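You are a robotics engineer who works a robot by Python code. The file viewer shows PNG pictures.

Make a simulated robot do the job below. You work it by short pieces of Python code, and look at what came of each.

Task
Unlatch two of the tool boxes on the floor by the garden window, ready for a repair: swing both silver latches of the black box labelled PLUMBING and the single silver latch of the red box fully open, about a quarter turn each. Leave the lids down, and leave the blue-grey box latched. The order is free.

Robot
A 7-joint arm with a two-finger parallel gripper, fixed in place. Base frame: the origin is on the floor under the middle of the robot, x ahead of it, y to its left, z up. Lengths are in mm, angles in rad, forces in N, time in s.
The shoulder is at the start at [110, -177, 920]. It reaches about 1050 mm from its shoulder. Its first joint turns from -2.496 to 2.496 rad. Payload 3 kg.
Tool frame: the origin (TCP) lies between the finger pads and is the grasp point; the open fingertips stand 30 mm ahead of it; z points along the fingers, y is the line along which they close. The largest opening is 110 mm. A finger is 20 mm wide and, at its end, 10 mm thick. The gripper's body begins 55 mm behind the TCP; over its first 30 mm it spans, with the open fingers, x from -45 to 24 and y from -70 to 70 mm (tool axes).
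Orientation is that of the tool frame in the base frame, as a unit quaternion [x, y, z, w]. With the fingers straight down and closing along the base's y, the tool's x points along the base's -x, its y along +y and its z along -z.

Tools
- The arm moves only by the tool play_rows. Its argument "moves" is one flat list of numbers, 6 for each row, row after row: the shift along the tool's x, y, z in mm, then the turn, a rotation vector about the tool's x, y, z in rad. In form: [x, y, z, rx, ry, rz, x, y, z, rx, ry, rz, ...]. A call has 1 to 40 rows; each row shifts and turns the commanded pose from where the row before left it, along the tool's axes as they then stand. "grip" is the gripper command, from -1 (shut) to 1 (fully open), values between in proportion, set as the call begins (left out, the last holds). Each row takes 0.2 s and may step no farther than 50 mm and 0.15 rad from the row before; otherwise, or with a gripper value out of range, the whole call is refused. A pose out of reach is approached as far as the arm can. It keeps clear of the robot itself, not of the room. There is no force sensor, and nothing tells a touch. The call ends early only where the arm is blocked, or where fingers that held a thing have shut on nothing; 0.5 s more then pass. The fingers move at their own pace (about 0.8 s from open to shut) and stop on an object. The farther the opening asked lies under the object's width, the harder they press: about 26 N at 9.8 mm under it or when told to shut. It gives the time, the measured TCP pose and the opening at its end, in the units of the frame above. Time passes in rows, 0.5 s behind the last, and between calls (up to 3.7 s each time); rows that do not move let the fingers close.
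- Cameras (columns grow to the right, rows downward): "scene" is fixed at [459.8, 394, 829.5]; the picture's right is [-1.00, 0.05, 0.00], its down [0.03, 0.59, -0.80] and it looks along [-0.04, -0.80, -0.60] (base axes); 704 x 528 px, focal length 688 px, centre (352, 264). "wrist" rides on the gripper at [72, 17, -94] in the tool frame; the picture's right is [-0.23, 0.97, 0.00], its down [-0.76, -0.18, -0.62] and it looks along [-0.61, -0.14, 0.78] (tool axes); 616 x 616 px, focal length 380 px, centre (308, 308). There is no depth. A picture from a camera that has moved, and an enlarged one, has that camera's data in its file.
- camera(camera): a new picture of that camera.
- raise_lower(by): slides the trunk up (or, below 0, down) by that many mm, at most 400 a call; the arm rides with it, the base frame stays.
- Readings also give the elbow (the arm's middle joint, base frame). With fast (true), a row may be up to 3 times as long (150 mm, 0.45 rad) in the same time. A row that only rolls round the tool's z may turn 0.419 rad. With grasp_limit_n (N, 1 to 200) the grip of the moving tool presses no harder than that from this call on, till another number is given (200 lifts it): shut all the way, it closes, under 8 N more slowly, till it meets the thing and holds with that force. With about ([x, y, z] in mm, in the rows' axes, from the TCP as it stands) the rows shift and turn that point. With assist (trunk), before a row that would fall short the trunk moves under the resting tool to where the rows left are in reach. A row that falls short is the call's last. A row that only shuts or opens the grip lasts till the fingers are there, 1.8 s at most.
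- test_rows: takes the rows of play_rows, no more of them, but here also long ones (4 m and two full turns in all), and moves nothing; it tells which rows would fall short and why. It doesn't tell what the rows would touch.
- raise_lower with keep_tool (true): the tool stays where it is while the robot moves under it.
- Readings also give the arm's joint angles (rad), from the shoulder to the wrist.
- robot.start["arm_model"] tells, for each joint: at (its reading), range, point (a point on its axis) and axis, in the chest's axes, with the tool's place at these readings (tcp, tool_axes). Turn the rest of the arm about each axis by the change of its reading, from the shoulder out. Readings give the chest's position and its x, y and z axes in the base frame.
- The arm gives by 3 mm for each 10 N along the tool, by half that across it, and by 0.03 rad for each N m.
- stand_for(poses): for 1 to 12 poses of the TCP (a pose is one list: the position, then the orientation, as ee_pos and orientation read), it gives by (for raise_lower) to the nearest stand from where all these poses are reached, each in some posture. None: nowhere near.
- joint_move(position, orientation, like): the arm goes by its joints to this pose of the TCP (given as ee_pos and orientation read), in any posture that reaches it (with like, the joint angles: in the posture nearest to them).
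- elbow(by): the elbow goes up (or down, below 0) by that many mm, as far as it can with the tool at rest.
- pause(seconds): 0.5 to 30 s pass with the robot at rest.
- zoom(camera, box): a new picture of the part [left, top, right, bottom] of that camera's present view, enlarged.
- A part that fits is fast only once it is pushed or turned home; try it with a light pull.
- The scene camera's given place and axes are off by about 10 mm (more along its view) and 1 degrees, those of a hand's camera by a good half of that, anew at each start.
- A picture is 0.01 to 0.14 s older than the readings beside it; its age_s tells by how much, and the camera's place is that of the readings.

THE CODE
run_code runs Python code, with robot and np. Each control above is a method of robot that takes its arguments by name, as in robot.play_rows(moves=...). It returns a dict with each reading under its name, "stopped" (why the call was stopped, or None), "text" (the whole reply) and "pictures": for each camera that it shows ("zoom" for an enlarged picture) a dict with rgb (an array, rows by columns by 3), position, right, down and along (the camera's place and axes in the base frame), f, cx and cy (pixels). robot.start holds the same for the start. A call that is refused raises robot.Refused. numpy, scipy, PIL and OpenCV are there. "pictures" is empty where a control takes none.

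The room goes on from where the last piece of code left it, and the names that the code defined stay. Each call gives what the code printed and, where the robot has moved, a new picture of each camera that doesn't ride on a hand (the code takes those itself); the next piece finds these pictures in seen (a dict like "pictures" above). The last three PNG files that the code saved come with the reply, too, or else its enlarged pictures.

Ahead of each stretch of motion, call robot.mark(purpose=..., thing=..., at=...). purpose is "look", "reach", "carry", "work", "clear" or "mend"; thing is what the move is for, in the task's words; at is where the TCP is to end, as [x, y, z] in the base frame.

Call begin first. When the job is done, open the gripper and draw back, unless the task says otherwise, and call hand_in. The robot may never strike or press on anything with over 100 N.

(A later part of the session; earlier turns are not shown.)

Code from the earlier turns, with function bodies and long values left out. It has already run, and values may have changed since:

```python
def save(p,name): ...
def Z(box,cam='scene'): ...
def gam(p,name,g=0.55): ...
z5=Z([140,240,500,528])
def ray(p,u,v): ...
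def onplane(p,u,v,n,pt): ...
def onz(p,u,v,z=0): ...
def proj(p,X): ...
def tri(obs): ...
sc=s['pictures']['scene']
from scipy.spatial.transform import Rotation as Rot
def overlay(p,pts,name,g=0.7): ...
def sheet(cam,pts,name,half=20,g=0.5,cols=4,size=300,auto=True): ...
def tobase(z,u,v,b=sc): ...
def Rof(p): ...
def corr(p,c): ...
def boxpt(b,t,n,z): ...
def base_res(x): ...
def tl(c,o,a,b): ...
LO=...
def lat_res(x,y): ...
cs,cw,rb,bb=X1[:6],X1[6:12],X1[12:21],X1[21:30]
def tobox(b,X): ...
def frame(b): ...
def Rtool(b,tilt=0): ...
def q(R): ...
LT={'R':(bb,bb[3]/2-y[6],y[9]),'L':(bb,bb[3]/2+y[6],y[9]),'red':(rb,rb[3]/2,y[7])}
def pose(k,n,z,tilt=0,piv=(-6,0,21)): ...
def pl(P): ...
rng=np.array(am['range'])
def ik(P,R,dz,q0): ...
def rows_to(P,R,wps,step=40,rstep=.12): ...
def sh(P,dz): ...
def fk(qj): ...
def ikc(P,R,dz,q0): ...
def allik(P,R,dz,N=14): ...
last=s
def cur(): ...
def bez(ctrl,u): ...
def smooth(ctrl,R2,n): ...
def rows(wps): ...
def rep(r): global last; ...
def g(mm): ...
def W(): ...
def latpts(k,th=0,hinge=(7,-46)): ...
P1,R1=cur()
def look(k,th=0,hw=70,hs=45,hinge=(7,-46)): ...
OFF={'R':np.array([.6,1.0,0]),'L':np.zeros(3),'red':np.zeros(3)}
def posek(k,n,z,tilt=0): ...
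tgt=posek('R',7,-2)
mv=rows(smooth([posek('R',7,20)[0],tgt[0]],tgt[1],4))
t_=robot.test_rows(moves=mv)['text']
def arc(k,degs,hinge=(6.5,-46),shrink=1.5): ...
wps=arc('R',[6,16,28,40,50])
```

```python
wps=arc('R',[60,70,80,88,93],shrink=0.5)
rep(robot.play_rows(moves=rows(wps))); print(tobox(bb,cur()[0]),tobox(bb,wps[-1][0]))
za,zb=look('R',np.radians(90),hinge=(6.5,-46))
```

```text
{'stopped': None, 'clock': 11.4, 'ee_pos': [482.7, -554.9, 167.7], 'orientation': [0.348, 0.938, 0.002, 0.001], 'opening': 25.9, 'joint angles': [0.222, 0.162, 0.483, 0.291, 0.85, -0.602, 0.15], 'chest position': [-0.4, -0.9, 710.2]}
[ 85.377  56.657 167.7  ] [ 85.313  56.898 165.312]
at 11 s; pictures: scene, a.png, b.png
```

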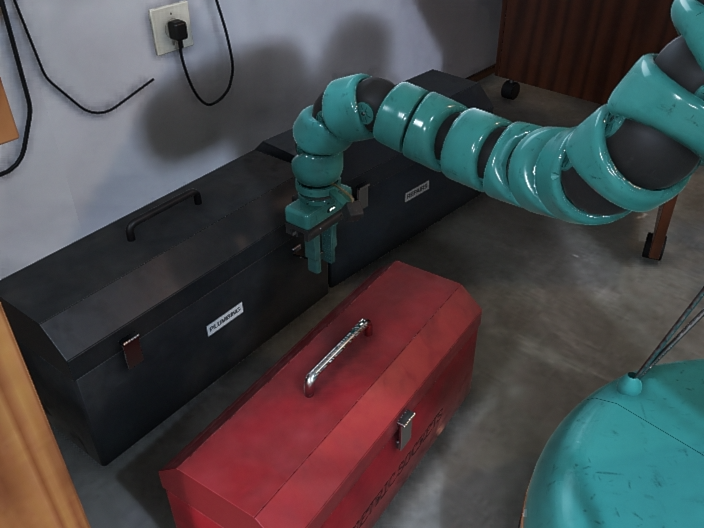

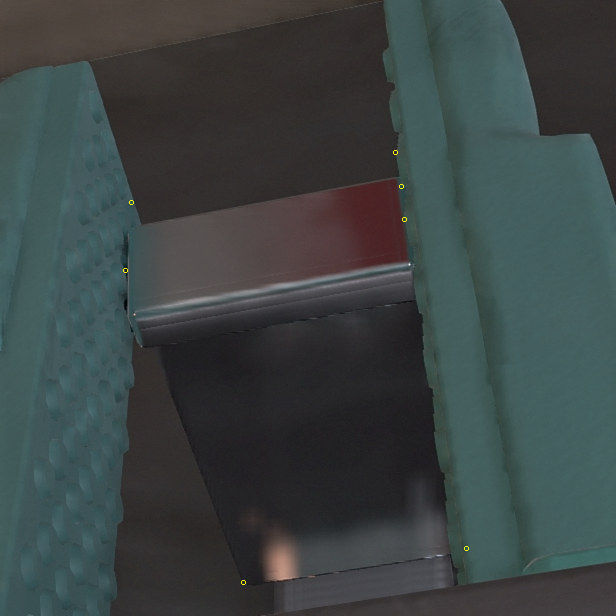

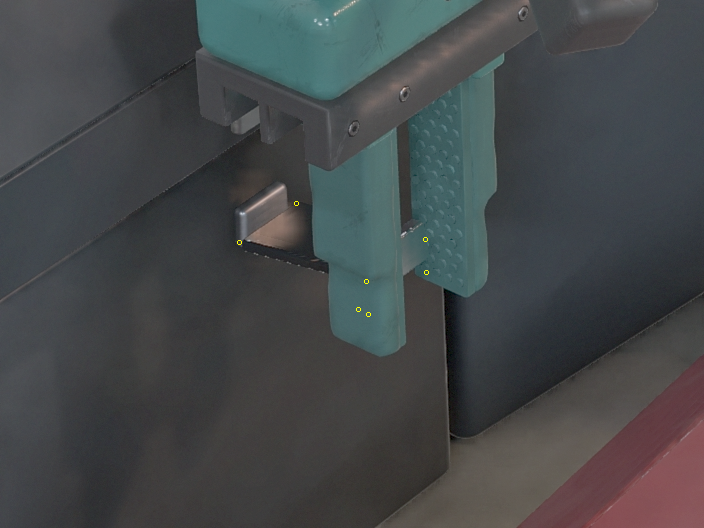

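```python
t_b,n_b=frame(bb)
zz=corr(Z([285,230,335,280]),cs); gam(zz,'c.png',.45)
tR=LT['R'][1]+.6
def side(p,u,v,dt,b=bb,t0=None): return tobox(b,onplane(p,u,v,frame(b)[0],boxpt(b,(tR if t0 is None else t0)+dt,0,0)))
for uv in [(135,316),(131,228),(143,346),(161,347),(245,586)]: print(uv,side(za,*uv,-12.9))
for uv in [(243,238),(330,261),(241,248),(330,272)]: print(uv,side(zb,*uv,12))
print(side(zb,424,223,-13.5))
print(last['text'])
```

```text
(135, 316) [ 72.413  49.969 156.   ]
(131, 228) [ 72.413  53.27  146.668]
(143, 346) [ 72.413  46.988 156.629]
(161, 347) [ 72.413  41.378 149.7  ]
(245, 586) [ 72.413   3.675 145.549]
(243, 238) [ 97.313   5.444 147.286]
(330, 261) [ 97.313  38.75  153.398]
(241, 248) [ 97.313   4.347 143.321]
(330, 272) [ 97.313  38.496 149.49 ]
[ 71.813  52.124 157.833]
clock: 11.4
ee_pos: [482.7, -554.9, 167.7]
orientation: [0.348, 0.938, 0.002, 0.001]
opening: 25.9
joint angles: [0.222, 0.162, 0.483, 0.291, 0.85, -0.602, 0.15]
elbow: [296.6, -435.7, 413.1]
joints allow a turn about the tool's z of: [2.793, -3.142]
trunk travel left (down, up): [-102.0, 788.0]
chest position: [-0.4, -0.9, 710.2]
chest axes: [[1.0, 0.0, -0.0005], [0.0, 1.0, 0.0018], [0.0005, -0.0018, 1.0]]
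at 11 s; pictures: c.png
```

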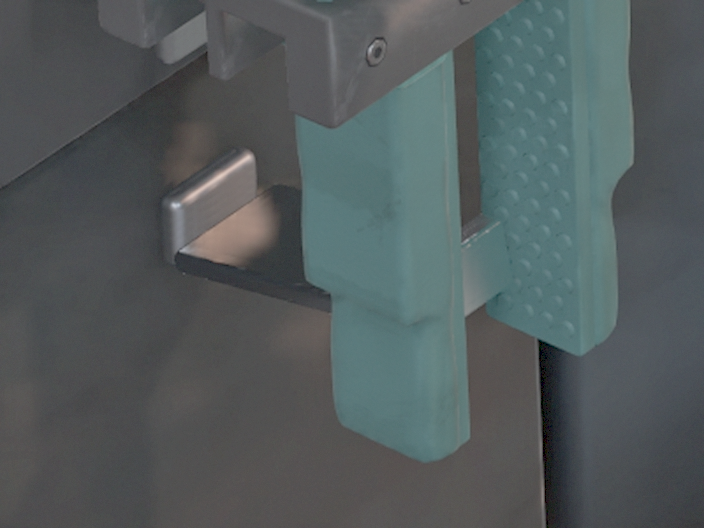

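```python
robot.mark(purpose='clear',thing='right silver latch of the black PLUMBING box',at=[float(v) for v in cur()[0]])
rep(robot.play_rows(moves=[0]*6,grip=g(50))); print(tobox(bb,cur()[0]))
tgt=pose('L',20,38)
wps=smooth([boxpt(bb,85,62,290),boxpt(bb,110,50,250),tgt[0]],tgt[1],11)
print(np.array([tobox(bb,w[0]) for w in wps]).round())
mv=rows(wps); t_=robot.test_rows(moves=mv)['text'];print(t_)
if t_.startswith('every') and last['opening']>45:
    robot.mark(purpose='reach',thing='left silver latch of the black PLUMBING box',at=[float(v) for v in pose('L',7,-2)[0]])
    rep(robot.play_rows(moves=mv)); print(tobox(bb,cur()[0]),tobox(bb,tgt[0]))
    za,zb=look('L')
    zz=corr(Z([275,215,345,285]),cs); overlay(zz,latpts('R',np.radians(80),(6.5,-46)),'c.png',.45)
```

```text
{'stopped': None, 'clock': 12.2, 'ee_pos': [483.6, -554.5, 164.1], 'orientation': [0.342, 0.94, 0.0, -0.001], 'opening': 50.1, 'joint angles': [0.216, 0.161, 0.482, 0.29, 0.843, -0.599, 0.14], 'chest position': [0.1, -1.4, 710.0]}
[ 86.267  56.235 164.1  ]
[[ 86.  57. 178.]
 [ 89.  58. 212.]
 [112.  55. 248.]
 [155.  50. 256.]
 [199.  46. 256.]
 [243.  41. 255.]
 [287.  37. 254.]
 [332.  33. 253.]
 [376.  30. 252.]
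 [410.  27. 252.]
 [424.  26. 252.]]
every row is in reach
{'stopped': None, 'clock': 15.0, 'ee_pos': [727.7, -318.8, 249.8], 'orientation': [0.35, 0.937, 0.0, 0.0], 'opening': 50.1, 'joint angles': [-0.356, 0.379, 0.396, 0.113, 0.307, -0.567, 0.37], 'chest position': [1.4, -0.4, 710.1]}
[424.104  24.531 249.8  ] [424.064  26.    252.087]
at 15 s; pictures: scene, a.png, b.png, c.png
```

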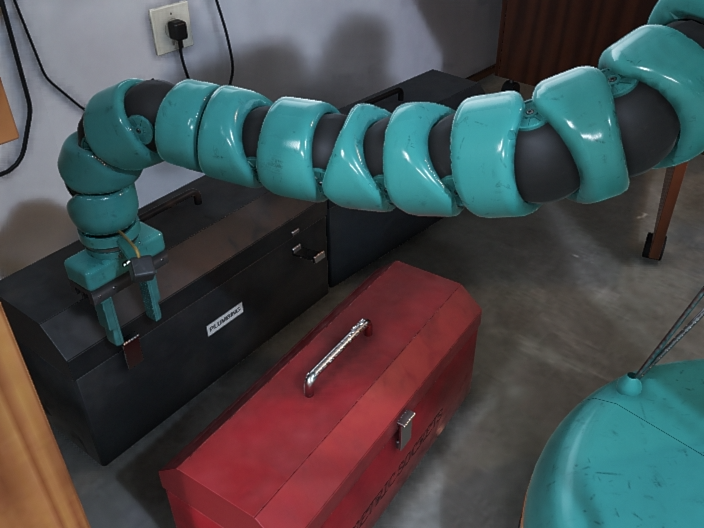

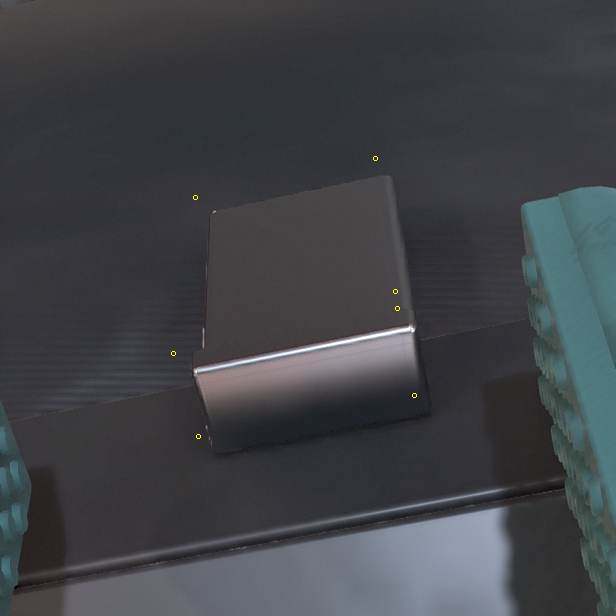

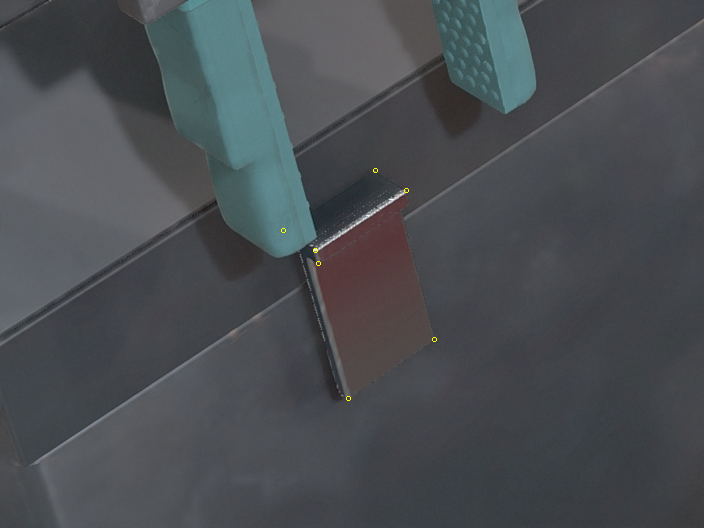

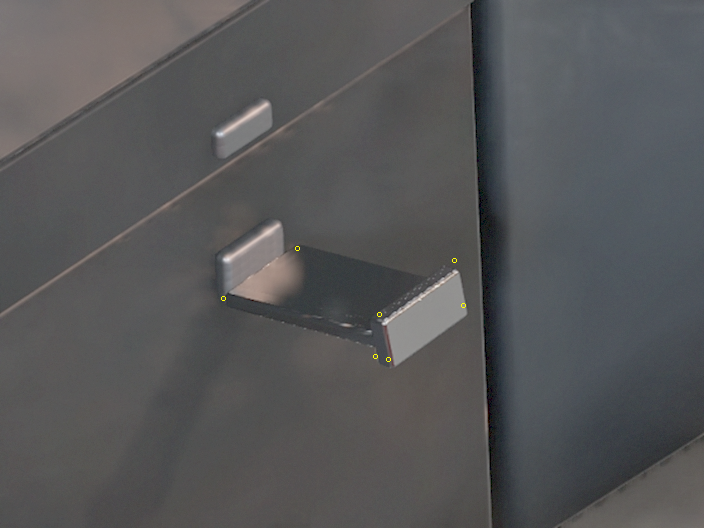

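```python
for uv,dt in [((458,269),-13),((383,321),13),((393,367),13),((467,314),-13),((226,294),12),((372,332),12)]: print(uv,side(zz,*uv,dt,t0=LT['R'][1]))
mp=latpts('L')
for i,uv in [(0,(433,413)),(1,(416,327)),(2,(192,371)),(3,(216,456)),(5,(393,174)),(6,(211,211))]:
    X,e=tri([(za,*uv),(corr(sc,cs),*LO['L'][i])]); print(tobox(bb,X)-tobox(bb,mp[i]),e,tobox(bb,onz(za,*uv,mp[i][2]))-tobox(bb,mp[i]))
```

```text
(458, 269) [ 71.713  51.598 158.263]
(383, 321) [ 97.713  52.142 159.191]
(393, 367) [ 97.713  54.347 147.849]
(467, 314) [ 71.713  53.666 147.014]
(226, 294) [ 96.713   4.509 145.717]
(372, 332) [ 96.713  47.831 153.851]
[ 0.919 -1.411  0.132] [1.4, 1.4] [ 1.712 -2.852  0.   ]
[ 0.641 -1.09   0.519] [1.5, 1.5] [ 1.596 -2.77   0.   ]
[ 0.393 -1.809 -0.338] [1.4, 1.4] [ 1.443 -2.702  0.   ]
[ 0.41  -2.359 -0.737] [1.4, 1.4] [ 1.423 -3.075  0.   ]
[ 0.89  -1.476  0.124] [1.5, 1.5] [ 1.912 -2.69   0.   ]
[ 0.509 -1.827 -0.627] [1.3, 1.3] [ 1.56  -2.429  0.   ]
at 15 s; pictures: none, as the robot has not moved
```

```python
OFF['L']=np.array([1.4,-2.4,0])
tgt=posek('L',7.5,-2); mv=rows(smooth([posek('L',7.5,20)[0],tgt[0]],tgt[1],4))
t_=robot.test_rows(moves=rows([tgt]+arc('L',range(10,100,10),(6.5,-48),0)))['text'];print(t_)
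if t_.startswith('every'):
    rep(robot.play_rows(moves=mv)); print(tobox(bb,cur()[0]),tobox(bb,tgt[0]))
    if np.linalg.norm(cur()[0]-tgt[0])<2.5:
        rep(robot.play_rows(moves=[0]*6,grip=-1,grasp_limit_n=12)); print(tobox(bb,cur()[0]))
    za,zb=look('L')
```

```text
every row is in reach
{'stopped': None, 'clock': 16.2, 'ee_pos': [738.9, -327.9, 214.7], 'orientation': [0.348, 0.937, 0.0, -0.002], 'opening': 50.1, 'joint angles': [-0.19, 0.419, 0.279, 0.045, 0.166, -0.496, 0.347], 'chest position': [1.4, -0.5, 710.2]}
[424.494  10.105 214.7  ] [425.464  11.1   212.087]
at 16 s; pictures: scene, a.png, b.png
```

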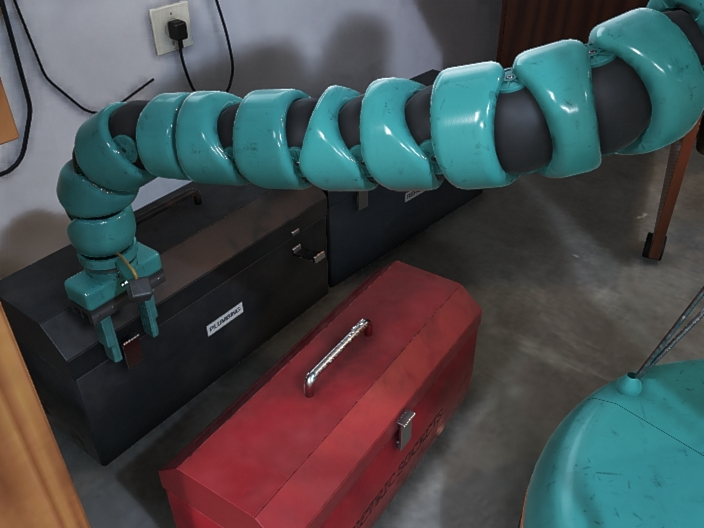

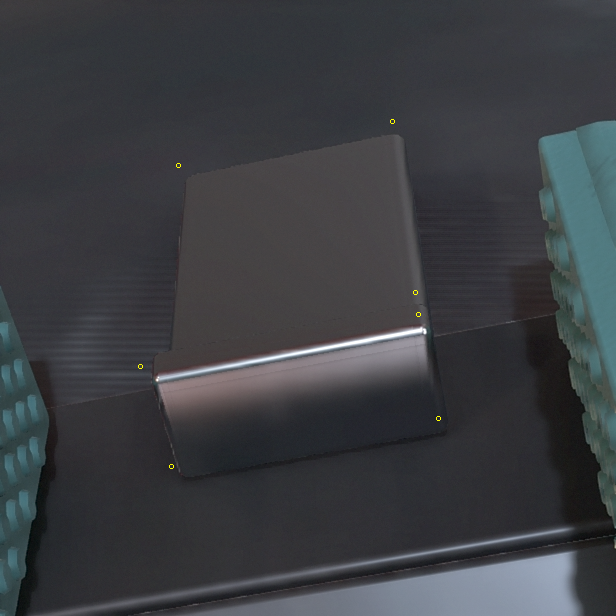

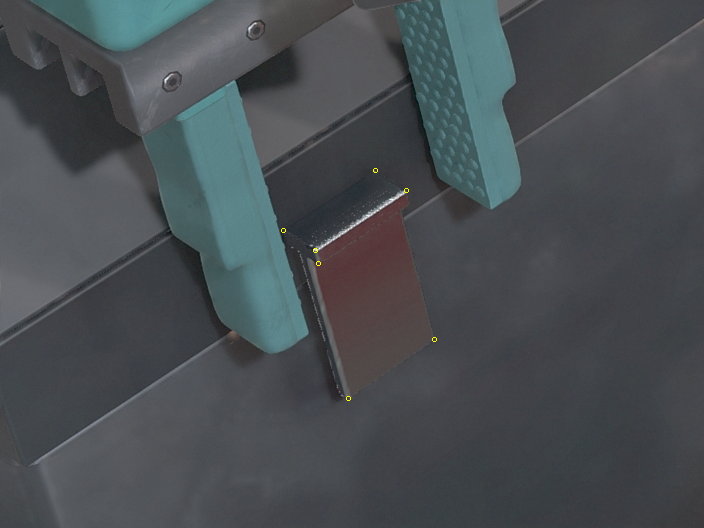

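```python
def swing(k,name,degs=(6,16,29,42,55,68,79,86,90)):
    a0=arc(k,[0],(6.5,-48),1.0)[0]; wps=arc(k,degs,(6.5,-48),1.0)
    P,R=cur(); wps=[(P+w[0]-a0[0],R) for w in wps]; mv=rows(wps)
    t_=robot.test_rows(moves=mv)['text'];print(t_)
    if t_.startswith('every'):
        robot.mark(purpose='work',thing=name,at=[float(v) for v in wps[-1][0]])
        rep(robot.play_rows(moves=mv)); print(tobox(LT[k][0],cur()[0]),tobox(LT[k][0],wps[-1][0]))
rep(robot.play_rows(moves=[0]*6,grip=-1,grasp_limit_n=12)); print(tobox(bb,cur()[0]))
if 23<last['opening']<28: swing('L','left silver latch of the black PLUMBING box')
za,zb=look('L',np.radians(80),hinge=(6.5,-48))
```

```text
{'stopped': None, 'clock': 18.2, 'ee_pos': [739.1, -327.4, 214.7], 'orientation': [0.347, 0.938, 0.0, 0.0], 'opening': 25.9, 'joint angles': [-0.204, 0.417, 0.288, 0.045, 0.173, -0.494, 0.346], 'chest position': [1.4, -0.4, 710.1]}
[425.004  10.279 214.7  ]
every row is in reach
{'stopped': None, 'clock': 20.4, 'ee_pos': [706.8, -298.4, 171.1], 'orientation': [0.347, 0.938, 0.003, 0.004], 'opening': 26.0, 'joint angles': [-0.445, 0.349, 0.414, 0.068, 0.382, -0.49, 0.36], 'chest position': [0.5, -0.5, 710.5]}
[425.971  53.677 171.1  ] [425.004  54.779 168.2  ]
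at 20 s; pictures: scene, a.png, b.png
```

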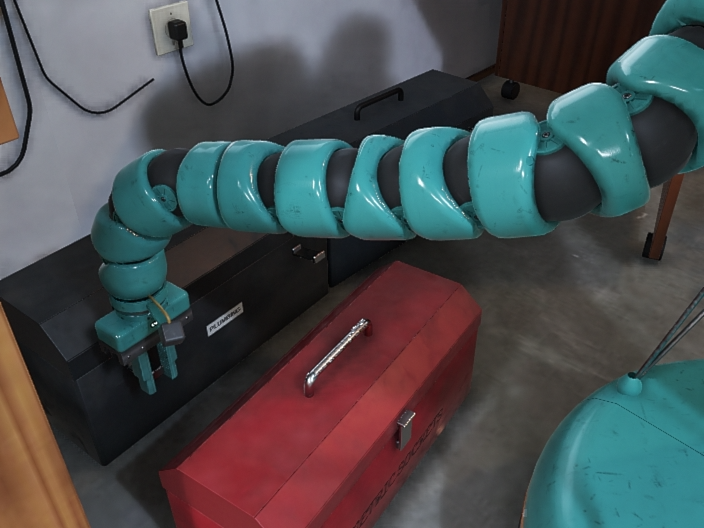

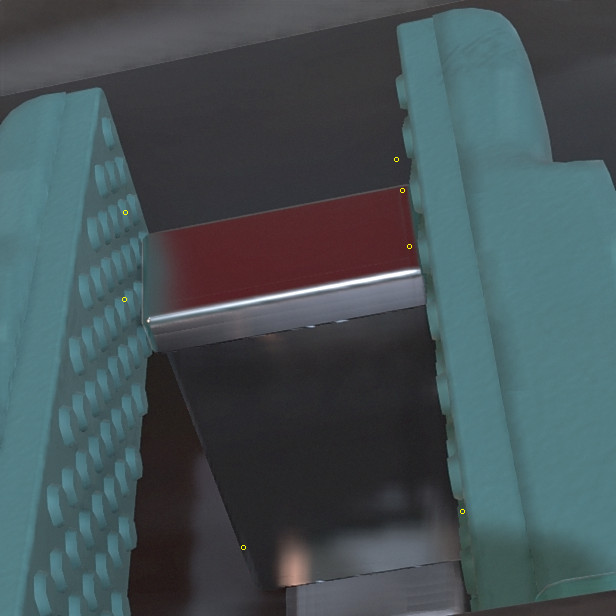

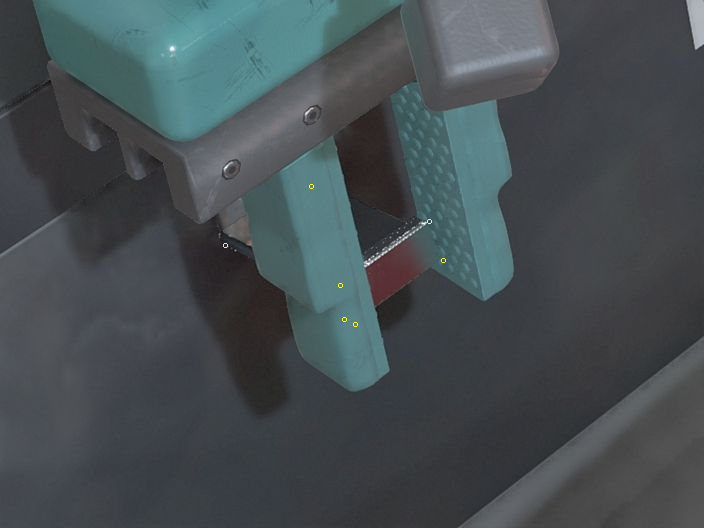

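```python
tr=LT['red'][1]
def redpath(P):
    tgt=pose('red',20,42); return [P+0.0,boxpt(rb,tr+15,-10,P[2]),boxpt(rb,tr,26,P[2]+10),tgt[0]],tgt[1]
okk={}
for up in (140,170):
    ctrl,R2=redpath(cur()[0]+[0,0,up-3]); qj=np.array(last['joint angles']); worst=0
    for P in [bez(ctrl,u) for u in (.1,.2,.35,.5,.65,.8,1)]+[w[0] for w in arc('red',(0,45,90),(6.5,-48))]:
        qj,e=ikc(P,R2,-124+up,qj); worst=max(worst,e); print(up,tobox(rb,P).round(),qj,round(e,1))
    okk[up]=worst
if okk[170]<1:
    robot.mark(purpose='clear',thing='left silver latch of the black PLUMBING box',at=[float(v) for v in cur()[0]+[0,0,167]])
    rep(robot.play_rows(moves=[0]*6,grip=g(50))); print(tobox(bb,cur()[0]))
    if last['opening']>45:
        rep(robot.raise_lower(by=170))
        zz=corr(Z([105,325,175,395]),cs); overlay(zz,latpts('L',np.radians(80),(6.5,-48)),'c.png',.45)
        ctrl,R2=redpath(cur()[0]); wps=smooth(ctrl[1:],R2,12)
        print(np.array([tobox(rb,w[0]) for w in wps]).round())
        print(robot.test_rows(moves=rows(wps+arc('red',range(0,100,10),(6.5,-48),0)))['text'])
```

```text
140 [ 316. -230.  308.] [-0.592  0.581  0.606 -0.236 -0.247 -0.235  0.214] 0.1
140 [ 293. -161.  308.] [-0.543  0.617  0.628 -0.297 -0.547 -0.214  0.419] 27.9
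140 [267. -83. 307.] [-0.605  0.592  0.628 -0.297 -0.48  -0.253  0.421] 72.1
140 [249. -30. 301.] [-0.674  0.564  0.628 -0.297 -0.398 -0.269  0.412] 98.6
140 [237.   3. 289.] [-0.744  0.534  0.628 -0.297 -0.296 -0.268  0.383] 110.5
140 [231.  20. 268.] [-0.817  0.502  0.628 -0.297 -0.152 -0.251  0.319] 109.7
140 [229.  26. 223.] [-0.951  0.443  0.628 -0.297  0.213 -0.213  0.113] 90.5
140 [229.  13. 179.] [-1.086  0.384  0.628 -0.297  0.694 -0.195 -0.192] 61.6
140 [229.  45. 164.] [-1.401  0.316  0.628 -0.297  1.03  -0.24  -0.191] 64.1
140 [229.  57. 132.] [-1.605  0.263  0.611 -0.297  1.266 -0.281 -0.167] 53.4
170 [ 316. -230.  338.] [-0.592  0.581  0.606 -0.236 -0.246 -0.235  0.214] 0.1
170 [ 293. -161.  338.] [-0.543  0.617  0.628 -0.297 -0.546 -0.214  0.419] 27.8
170 [267. -83. 336.] [-0.607  0.591  0.628 -0.297 -0.476 -0.252  0.418] 71.7
170 [249. -30. 327.] [-0.68   0.56   0.628 -0.297 -0.383 -0.265  0.403] 97.1
170 [237.   3. 311.] [-0.759  0.526  0.628 -0.297 -0.255 -0.258  0.36 ] 107.0
170 [231.  20. 283.] [-0.851  0.484  0.628 -0.297 -0.052 -0.235  0.261] 102.5
170 [229.  26. 223.] [-1.071  0.399  0.628 -0.297  0.546 -0.202 -0.076] 74.3
170 [229.  13. 179.] [-1.363  0.305  0.628 -0.297  1.167 -0.233 -0.339] 43.2
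170 [229.  45. 164.] [-1.574  0.267  0.624 -0.297  1.254 -0.277 -0.205] 48.9
170 [229.  57. 132.] [-1.598  0.243  0.542 -0.297  1.491 -0.268 -0.242] 41.7
at 20 s; pictures: none, as the robot has not moved
```

```python
for up in (140,170,200):
    ctrl,R2=redpath(cur()[0]+[0,0,up-3]); qj=np.array([0,.2,.5,.3,.8,-.6,.5])
    for P in [bez(ctrl,u) for u in (0,.1,.2,.35,.5,.65,.8,1)]+[w[0] for w in arc('red',(0,45,90),(6.5,-48))]:
        qj,e=ikc(P,R2,-124+up,qj); print(up,tobox(rb,P).round(),qj,round(e,1))
```

```text
140 [ 343. -313.  308.] [-0.4    0.432  0.384 -0.039  0.205 -0.408  0.22 ] 0.0
140 [ 316. -230.  308.] [-0.592  0.581  0.606 -0.236 -0.247 -0.235  0.214] 0.1
140 [ 293. -161.  308.] [-0.543  0.617  0.628 -0.297 -0.547 -0.214  0.419] 27.9
140 [267. -83. 307.] [-0.605  0.592  0.628 -0.297 -0.48  -0.253  0.421] 72.1
140 [249. -30. 301.] [-0.674  0.564  0.628 -0.297 -0.398 -0.269  0.412] 98.6
140 [237.   3. 289.] [-0.744  0.534  0.628 -0.297 -0.296 -0.268  0.383] 110.5
140 [231.  20. 268.] [-0.817  0.502  0.628 -0.297 -0.152 -0.251  0.319] 109.7
140 [229.  26. 223.] [-0.951  0.443  0.628 -0.297  0.213 -0.213  0.113] 90.5
140 [229.  13. 179.] [-1.086  0.384  0.628 -0.297  0.694 -0.195 -0.192] 61.6
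140 [229.  45. 164.] [-1.401  0.316  0.628 -0.297  1.03  -0.24  -0.191] 64.1
140 [229.  57. 132.] [-1.605  0.263  0.611 -0.297  1.266 -0.281 -0.167] 53.4
170 [ 343. -313.  338.] [-0.4    0.432  0.384 -0.039  0.205 -0.408  0.22 ] 0.0
170 [ 316. -230.  338.] [-0.592  0.581  0.606 -0.236 -0.246 -0.235  0.214] 0.1
170 [ 293. -161.  338.] [-0.543  0.617  0.628 -0.297 -0.546 -0.214  0.419] 27.8
170 [267. -83. 336.] [-0.607  0.591  0.628 -0.297 -0.476 -0.252  0.418] 71.7
170 [249. -30. 327.] [-0.68   0.56   0.628 -0.297 -0.383 -0.265  0.403] 97.1
170 [237.   3. 311.] [-0.759  0.526  0.628 -0.297 -0.255 -0.258  0.36 ] 107.0
170 [231.  20. 283.] [-0.851  0.484  0.628 -0.297 -0.052 -0.235  0.261] 102.5
170 [229.  26. 223.] [-1.071  0.399  0.628 -0.297  0.546 -0.202 -0.076] 74.3
170 [229.  13. 179.] [-1.363  0.305  0.628 -0.297  1.167 -0.233 -0.339] 43.2
170 [229.  45. 164.] [-1.574  0.267  0.624 -0.297  1.254 -0.277 -0.205] 48.9
170 [229.  57. 132.] [-1.598  0.243  0.542 -0.297  1.491 -0.268 -0.242] 41.7
200 [ 343. -313.  368.] [-0.4    0.432  0.384 -0.039  0.205 -0.408  0.22 ] 0.0
200 [ 316. -230.  368.] [-0.592  0.581  0.606 -0.236 -0.246 -0.235  0.214] 0.1
200 [ 293. -161.  368.] [-0.544  0.616  0.628 -0.297 -0.545 -0.213  0.418] 27.7
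200 [267. -83. 364.] [-0.608  0.589  0.628 -0.297 -0.471 -0.25   0.415] 71.2
200 [249. -30. 354.] [-0.685  0.556  0.628 -0.297 -0.367 -0.261  0.394] 95.6
200 [237.   3. 333.] [-0.773  0.517  0.628 -0.297 -0.211 -0.249  0.335] 103.4
200 [231.  20. 298.] [-0.89   0.466  0.628 -0.297  0.064 -0.221  0.192] 95.1
200 [229.  26. 223.] [-1.277  0.336  0.628 -0.297  0.972 -0.219 -0.258] 56.6
200 [229.  13. 179.] [-1.501  0.26   0.604 -0.297  1.392 -0.262 -0.349] 29.1
200 [229.  45. 164.] [-1.568  0.246  0.553 -0.297  1.48  -0.266 -0.279] 37.6
200 [229.  57. 132.] [-1.591  0.228  0.478 -0.297  1.718 -0.254 -0.333] 27.4
at 20 s; pictures: none, as the robot has not moved
```

```python
rng_full=rng.copy(); rng=rng.copy(); rng[3,0]=0.05
for up in (140,170,200):
    ctrl,R2=redpath(cur()[0]+[0,0,up-3]); qj=np.array([0,.2,.5,.3,.8,-.6,.5])
    for P in [bez(ctrl,u) for u in (0,.1,.2,.35,.5,.65,.8,1)]+[w[0] for w in arc('red',(0,45,90),(6.5,-48))]:
        qj,e=ikc(P,R2,-124+up,qj); print(up,tobox(rb,P).round(),qj,round(e,1))
print(tobox(rb,onplane(corr(z5,cs),385,190,frame(rb)[1],boxpt(rb,0,-rb[4]/2,0))),tobox(rb,onz(corr(z5,cs),333,284,201)),tobox(rb,onz(corr(z5,cs),440,172,201)))
```

```text
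140 [ 343. -313.  308.] [-0.185  0.305  0.265  0.168  0.318 -0.551  0.417] 0.0
140 [ 316. -230.  308.] [-0.3    0.157  0.439  0.324  0.798 -0.618  0.721] 0.0
140 [ 293. -161.  308.] [-0.186  0.084  0.475  0.43   0.991 -0.636  0.957] 0.0
140 [267. -83. 307.] [-0.029  0.024  0.504  0.532  1.118 -0.64   1.166] 0.0
140 [249. -30. 301.] [ 0.079 -0.014  0.521  0.591  1.154 -0.635  1.272] 0.0
140 [237.   3. 289.] [ 0.126 -0.044  0.522  0.618  1.123 -0.628  1.307] 0.0
140 [231.  20. 268.] [ 0.101 -0.071  0.508  0.616  1.041 -0.613  1.296] 0.0
140 [229.  26. 223.] [-0.048 -0.099  0.464  0.573  0.888 -0.576  1.252] 0.0
140 [229.  13. 179.] [-0.192 -0.101  0.414  0.514  0.783 -0.536  1.182] 0.0
140 [229.  45. 164.] [-0.273 -0.124  0.4    0.518  0.734 -0.52   1.265] 0.0
140 [229.  57. 132.] [-0.405 -0.132  0.363  0.486  0.667 -0.487  1.29 ] 0.0
170 [ 343. -313.  338.] [-0.185  0.305  0.265  0.168  0.318 -0.551  0.417] 0.0
170 [ 316. -230.  338.] [-0.301  0.157  0.439  0.324  0.798 -0.618  0.721] 0.0
170 [ 293. -161.  338.] [-0.186  0.084  0.475  0.43   0.991 -0.636  0.957] 0.0
170 [267. -83. 336.] [-0.031  0.024  0.503  0.531  1.114 -0.639  1.164] 0.0
170 [249. -30. 327.] [ 0.069 -0.017  0.518  0.588  1.14  -0.633  1.266] 0.0
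170 [237.   3. 311.] [ 0.101 -0.05   0.515  0.61   1.091 -0.622  1.294] 0.0
170 [231.  20. 283.] [ 0.048 -0.081  0.493  0.6    0.986 -0.601  1.276] 0.0
170 [229.  26. 223.] [-0.154 -0.108  0.431  0.539  0.808 -0.549  1.228] 0.0
170 [229.  13. 179.] [-0.286 -0.102  0.382  0.478  0.725 -0.506  1.161] 0.0
170 [229.  45. 164.] [-0.375 -0.124  0.367  0.481  0.68  -0.49   1.251] 0.0
170 [229.  57. 132.] [-0.501 -0.127  0.33   0.447  0.622 -0.455  1.276] 0.0
200 [ 343. -313.  368.] [-0.185  0.305  0.265  0.168  0.318 -0.551  0.417] 0.0
200 [ 316. -230.  368.] [-0.301  0.157  0.439  0.324  0.798 -0.618  0.721] 0.0
200 [ 293. -161.  368.] [-0.187  0.084  0.475  0.43   0.99  -0.636  0.957] 0.0
200 [267. -83. 364.] [-0.034  0.023  0.502  0.53   1.11  -0.638  1.162] 0.0
200 [249. -30. 354.] [ 0.06  -0.019  0.515  0.585  1.126 -0.63   1.26 ] 0.0
200 [237.   3. 333.] [ 0.076 -0.056  0.508  0.602  1.06  -0.616  1.281] 0.0
200 [231.  20. 298.] [-0.006 -0.088  0.478  0.583  0.936 -0.589  1.259] 0.0
200 [229.  26. 223.] [-0.255 -0.111  0.398  0.504  0.743 -0.52   1.208] 0.0
200 [229.  13. 179.] [-0.376 -0.099  0.352  0.44   0.68  -0.474  1.14 ] 0.0
200 [229.  45. 164.] [-0.47  -0.119  0.334  0.442  0.637 -0.457  1.235] 0.0
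200 [229.  57. 132.] [-0.582 -0.116  0.296  0.406  0.584 -0.421  1.252] 0.0
[232.112 -90.626 235.966] [293.786 -89.974 201.   ] [163.802 -90.908 201.   ]
at 20 s; pictures: none, as the robot has not moved
```

```python
robot.mark(purpose='clear',thing='left silver latch of the black PLUMBING box',at=[float(v) for v in cur()[0]+[0,0,167]])
rep(robot.play_rows(moves=[0]*6,grip=g(50))); print(tobox(bb,cur()[0]))
if last['opening']>45:
    rep(robot.raise_lower(by=170))
    zz=corr(Z([105,325,175,395]),cs); overlay(zz,latpts('L',np.radians(80),(6.5,-48)),'c.png',.45)
    ctrl,R2=redpath(cur()[0]); wps=smooth(ctrl[1:],R2,12)
    print(np.array([tobox(rb,w[0]) for w in wps]).round())
    print(robot.test_rows(moves=rows(wps+arc('red',range(0,100,10),(6.5,-48),0)))['text'])
```

```text
{'stopped': None, 'clock': 21.4, 'ee_pos': [705.2, -299.9, 166.5], 'orientation': [0.347, 0.938, 0.0, -0.002], 'opening': 50.0, 'joint angles': [-0.426, 0.353, 0.401, 0.065, 0.363, -0.489, 0.361], 'chest position': [2.4, -1.3, 709.6]}
[423.79   53.914 166.5  ]
{'stopped': None, 'clock': 24.3, 'ee_pos': [705.4, -300.2, 337.1], 'orientation': [0.348, 0.937, 0.0, -0.002], 'opening': 50.0, 'joint angles': [-0.415, 0.346, 0.396, 0.075, 0.374, -0.496, 0.375], 'chest position': [3.1, -2.2, 880.7]}
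[[ 337. -300.  337.]
 [ 327. -269.  337.]
 [ 314. -228.  337.]
 [ 301. -188.  337.]
 [ 288. -148.  337.]
 [ 274. -108.  336.]
 [ 261.  -68.  333.]
 [ 248.  -28.  326.]
 [ 236.    7.  306.]
 [ 230.   23.  269.]
 [ 229.   26.  236.]
 [ 229.   26.  223.]]
every row is in reach
at 24 s; pictures: scene, c.png
```

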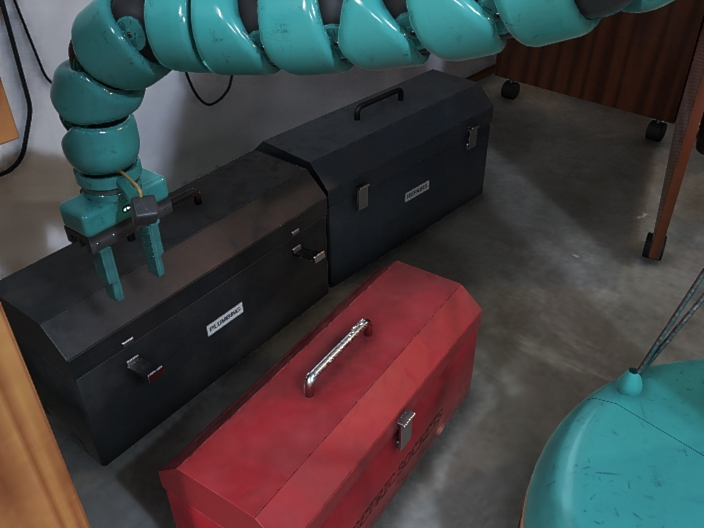

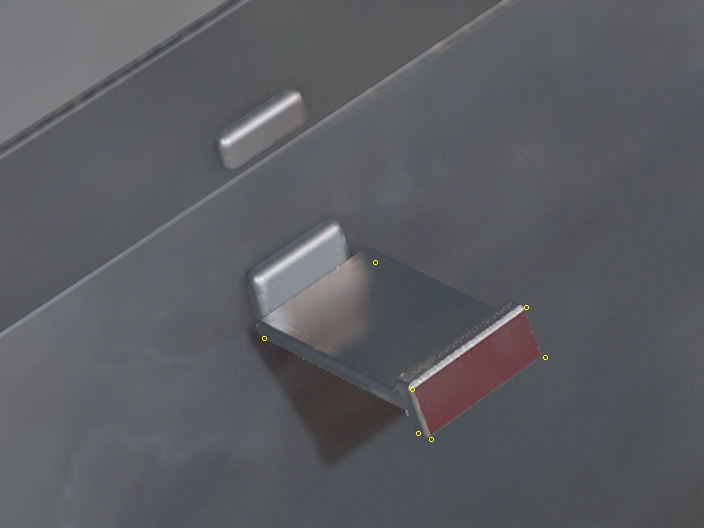

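```python
robot.mark(purpose='reach',thing='silver latch of the red box',at=[float(v) for v in pose('red',7,-2)[0]])
rep(robot.play_rows(moves=rows(wps))); print(tobox(rb,cur()[0]),tobox(rb,wps[-1][0]))
za,zb=look('red')
print([proj(za,X).round() for X in latpts('red')])
```

```text
{'stopped': None, 'clock': 27.8, 'ee_pos': [368.6, -186.8, 224.6], 'orientation': [0.316, 0.949, 0.0, 0.001], 'opening': 50.0, 'joint angles': [-0.211, -0.11, 0.503, 0.534, 0.922, -0.522, 1.321], 'chest position': [0.7, -1.6, 880.4]}
[230.749  25.363 224.6  ] [228.748  26.    222.711]
[array([410., 395.]), array([394., 310.]), array([177., 353.]), array([201., 435.]), array([392., 294.]), array([375., 167.]), array([200., 204.])]
at 28 s; pictures: scene, a.png, b.png
```

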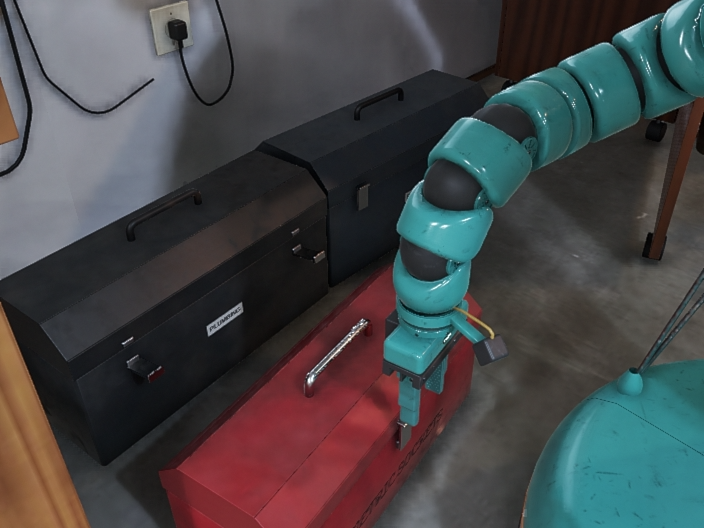

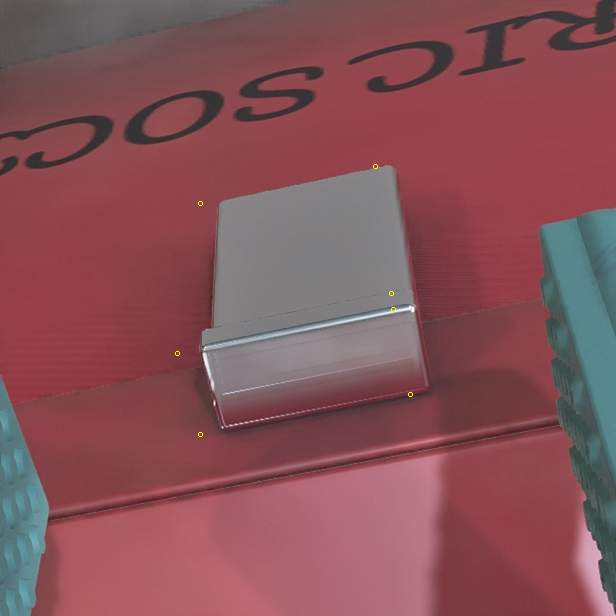

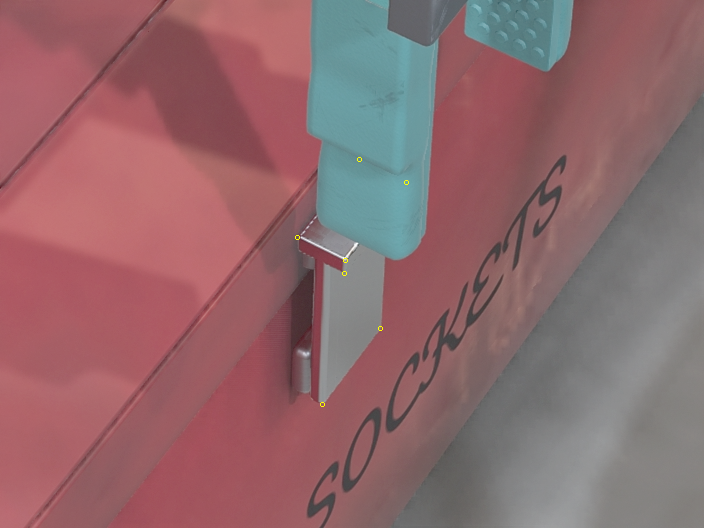

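```python
OFF['red']=np.array([2.4,0,-0.5])
tgt=posek('red',7.3,-2); mv=rows(smooth([posek('red',7.3,20)[0],tgt[0]],tgt[1],4))
t_=robot.test_rows(moves=rows([tgt]+arc('red',range(10,105,10),(6.5,-48),0)))['text'];print(t_)
th=0
if t_.startswith('every'):
    rep(robot.play_rows(moves=mv)); print(tobox(rb,cur()[0]),tobox(rb,tgt[0]))
    if np.linalg.norm(cur()[0]-tgt[0])<3.3:
        rep(robot.play_rows(moves=[0]*6,grip=-1,grasp_limit_n=12)); print(tobox(rb,cur()[0]))
        if 23<last['opening']<28: swing('red','silver latch of the red box',degs=(6,16,29,42,55,68,78,85,89)); th=np.radians(80)
za,zb=look('red',th,hinge=(6.5,-48))
```

```text
every row is in reach
{'stopped': None, 'clock': 28.9, 'ee_pos': [374.6, -195.2, 177.1], 'orientation': [0.312, 0.95, 0.0, -0.001], 'opening': 50.0, 'joint angles': [-0.379, -0.112, 0.447, 0.469, 0.838, -0.478, 1.251], 'chest position': [0.8, -1.6, 880.4]}
[227.595  15.534 177.1  ] [231.148  13.3   178.211]
at 29 s; pictures: scene, a.png, b.png
```

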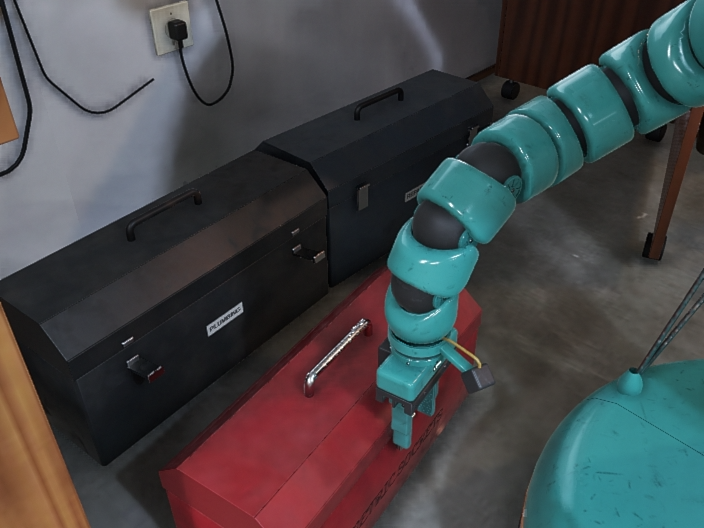

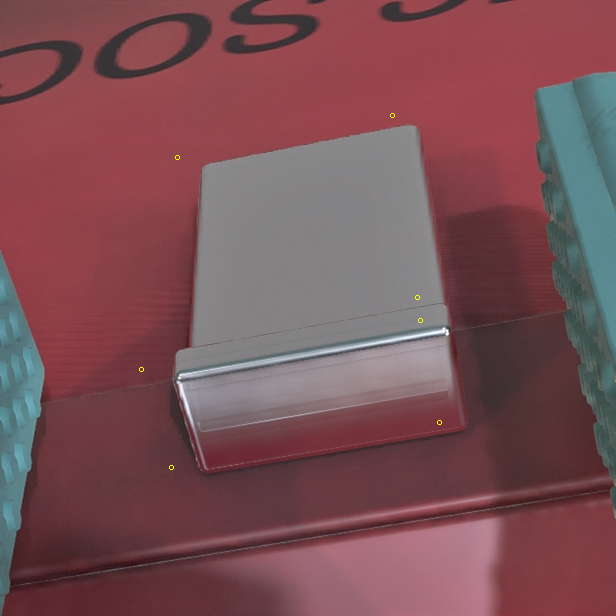

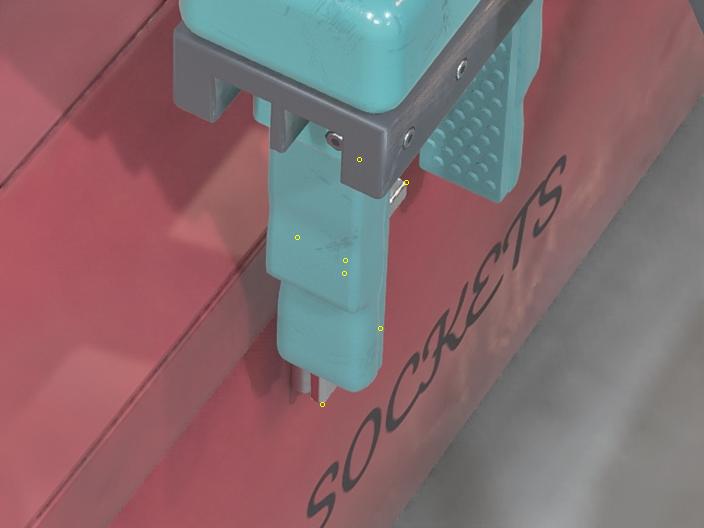

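```python
OFF['red']=np.array([2.4,-0.7,-0.5])
t_r,n_r=frame(rb); P,R=cur()
rep(robot.play_rows(moves=rows([(P+3.0*t_r-2.6*n_r,R)])+[0]*18,grip=-1,grasp_limit_n=12)); pb=tobox(rb,cur()[0]); print(pb)
th=0
if 23<last['opening']<27.5 and 10.5<pb[1]<14.5:
    swing('red','silver latch of the red box',degs=(6,16,29,42,55,68,78,85,89)); th=np.radians(80)
za,zb=look('red',th,hinge=(6.5,-48))
```

```text
{'stopped': None, 'clock': 30.5, 'ee_pos': [378.4, -195.4, 177.4], 'orientation': [0.311, 0.95, -0.002, 0.0], 'opening': 26.8, 'joint angles': [-0.398, -0.11, 0.452, 0.464, 0.848, -0.476, 1.258], 'chest position': [0.7, -1.6, 880.0]}
[229.704  12.367 177.4  ]
every row is in reach
{'stopped': None, 'clock': 32.9, 'ee_pos': [344.1, -168.7, 134.5], 'orientation': [0.314, 0.949, -0.003, 0.001], 'opening': 26.0, 'joint angles': [-0.564, -0.131, 0.363, 0.445, 0.675, -0.447, 1.344], 'chest position': [0.3, -1.5, 880.5]}
[230.634  55.824 134.5  ] [229.704  56.88  131.686]
at 33 s; pictures: scene, a.png, b.png
```

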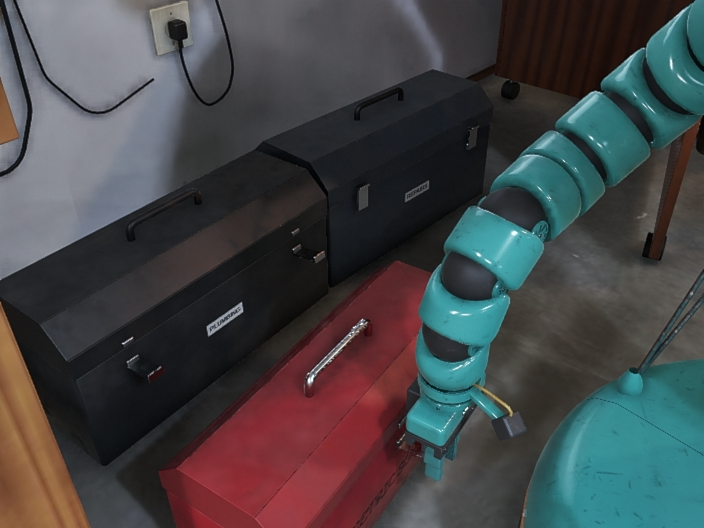

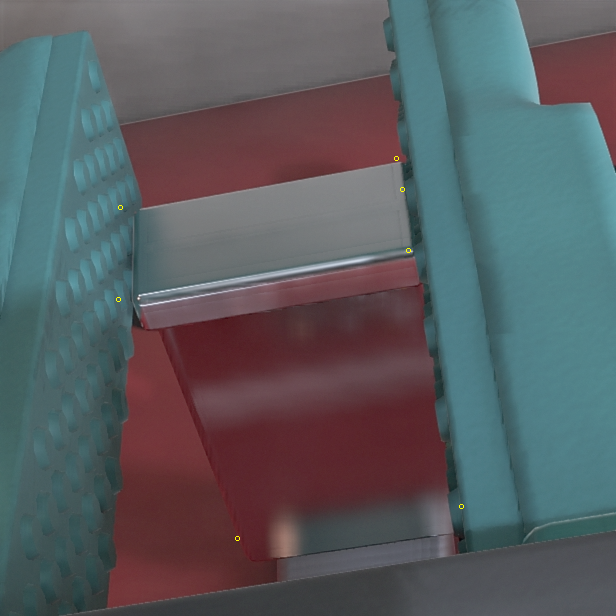

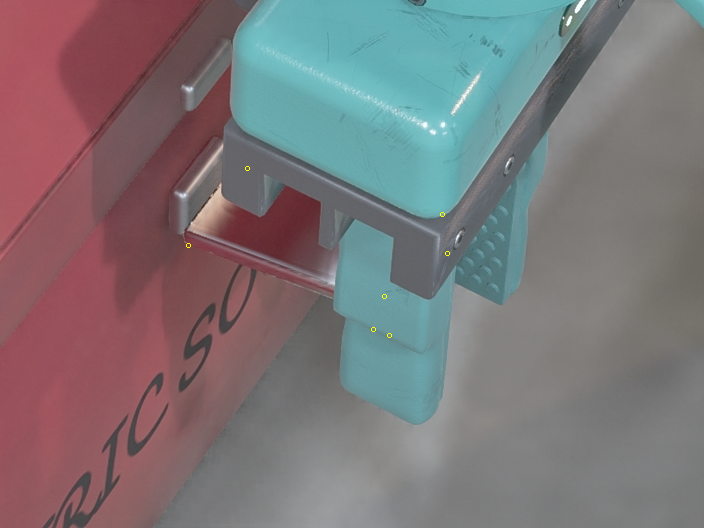

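```python
a=side(zb,187,233,12,rb,tr);b=side(zb,335,288,12,rb,tr); ang=np.degrees(np.arctan2(b[1]-a[1],b[2]-a[2])); print(a,b,ang)
P,R=cur()
for up in (180,160,140):
    ctrl=[P+[0,0,up*.7],P+[0,0,up]-15*n_r]; t_=robot.test_rows(moves=rows(smooth(ctrl,R,7)))['text']; print(up,t_)
    if t_.startswith('every'): break
if ang>78.5 and t_.startswith('every'):
    robot.mark(purpose='clear',thing='silver latch of the red box',at=[float(v) for v in ctrl[-1]])
    rep(robot.play_rows(moves=[0]*6,grip=g(50))); print(tobox(rb,cur()[0]))
    if last['opening']>45:
        rep(robot.play_rows(moves=rows(smooth(ctrl,R,7)),grip=1))
        zz=corr(Z([375,400,455,480]),cs); overlay(zz,latpts('red',np.radians(80),(6.5,-48)),'a.png',.55)
        full=corr(robot.camera(camera='scene')['pictures']['scene'],cs)
        cp=[boxpt(b_,t,n,z) for b_ in(rb,bb) for t in(0,b_[3]) for n,z in((0,b_[6]),(0,b_[7]),(-b_[5],b_[8]),(-b_[4]+b_[5],b_[8]))]
        overlay(full,cp,'b.png',.6)
        gam(Z([280,105,500,275]),'c.png',.55)
```

```text
[240.748   5.249 112.519] [240.748  41.058 119.108] 79.57481536966793
180 every row is in reach
{'stopped': None, 'clock': 34.4, 'ee_pos': [344.0, -166.6, 131.0], 'orientation': [0.314, 0.949, 0.001, -0.001], 'opening': 50.0, 'joint angles': [-0.567, -0.129, 0.36, 0.44, 0.681, -0.442, 1.332], 'chest position': [0.7, -1.6, 880.4]}
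[232.259  57.158 131.   ]
{'stopped': None, 'clock': 36.3, 'ee_pos': [354.8, -177.3, 306.9], 'orientation': [0.312, 0.95, -0.004, 0.001], 'opening': 109.5, 'joint angles': [0.112, -0.07, 0.632, 0.642, 1.22, -0.571, 1.463], 'chest position': [0.8, -1.1, 879.5]}
at 36 s; pictures: scene, a.png, b.png, c.png
```

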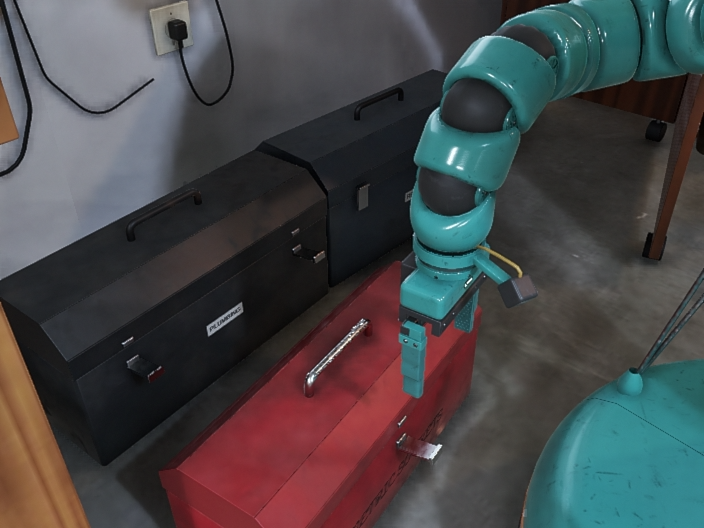

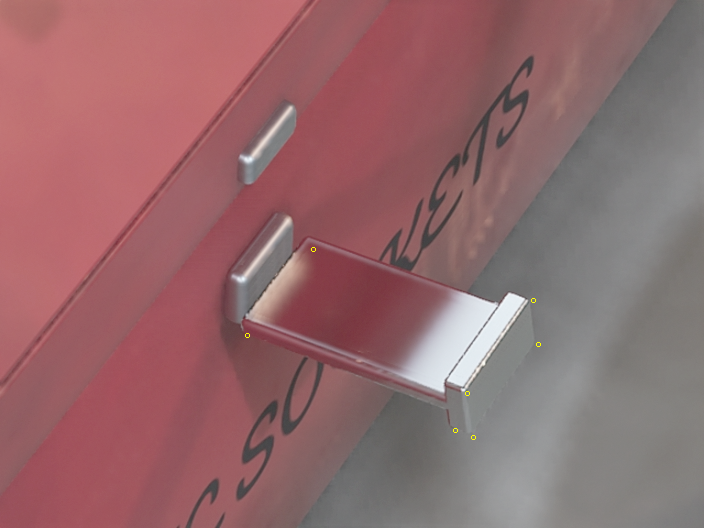

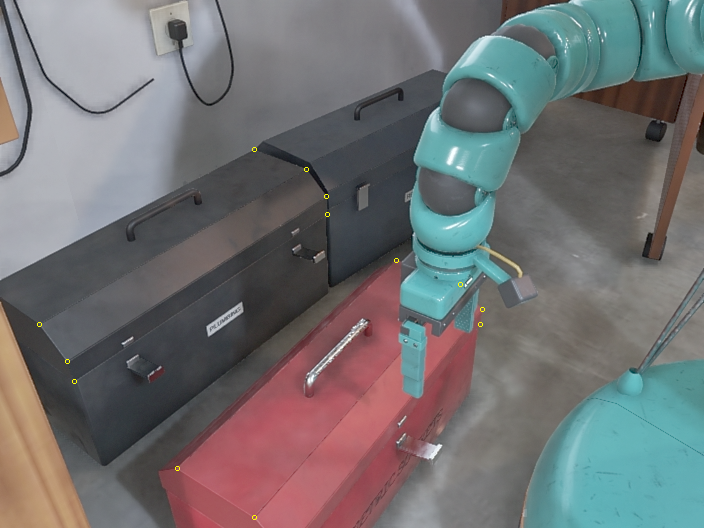

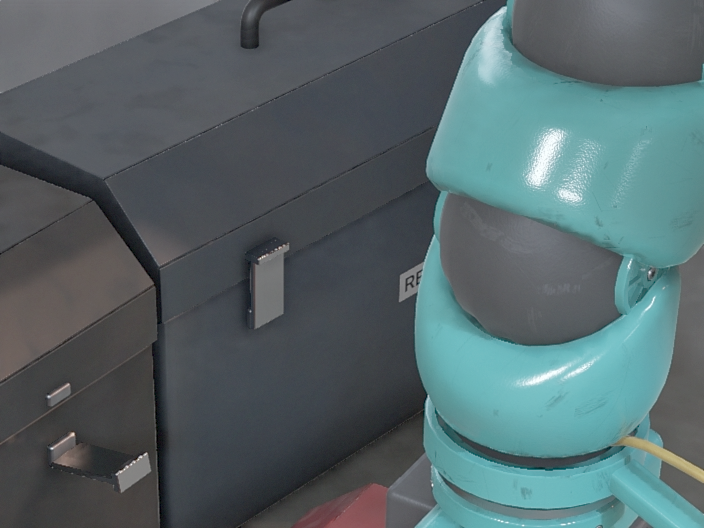

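Request:
hand_in()

```text
Handed in.
```

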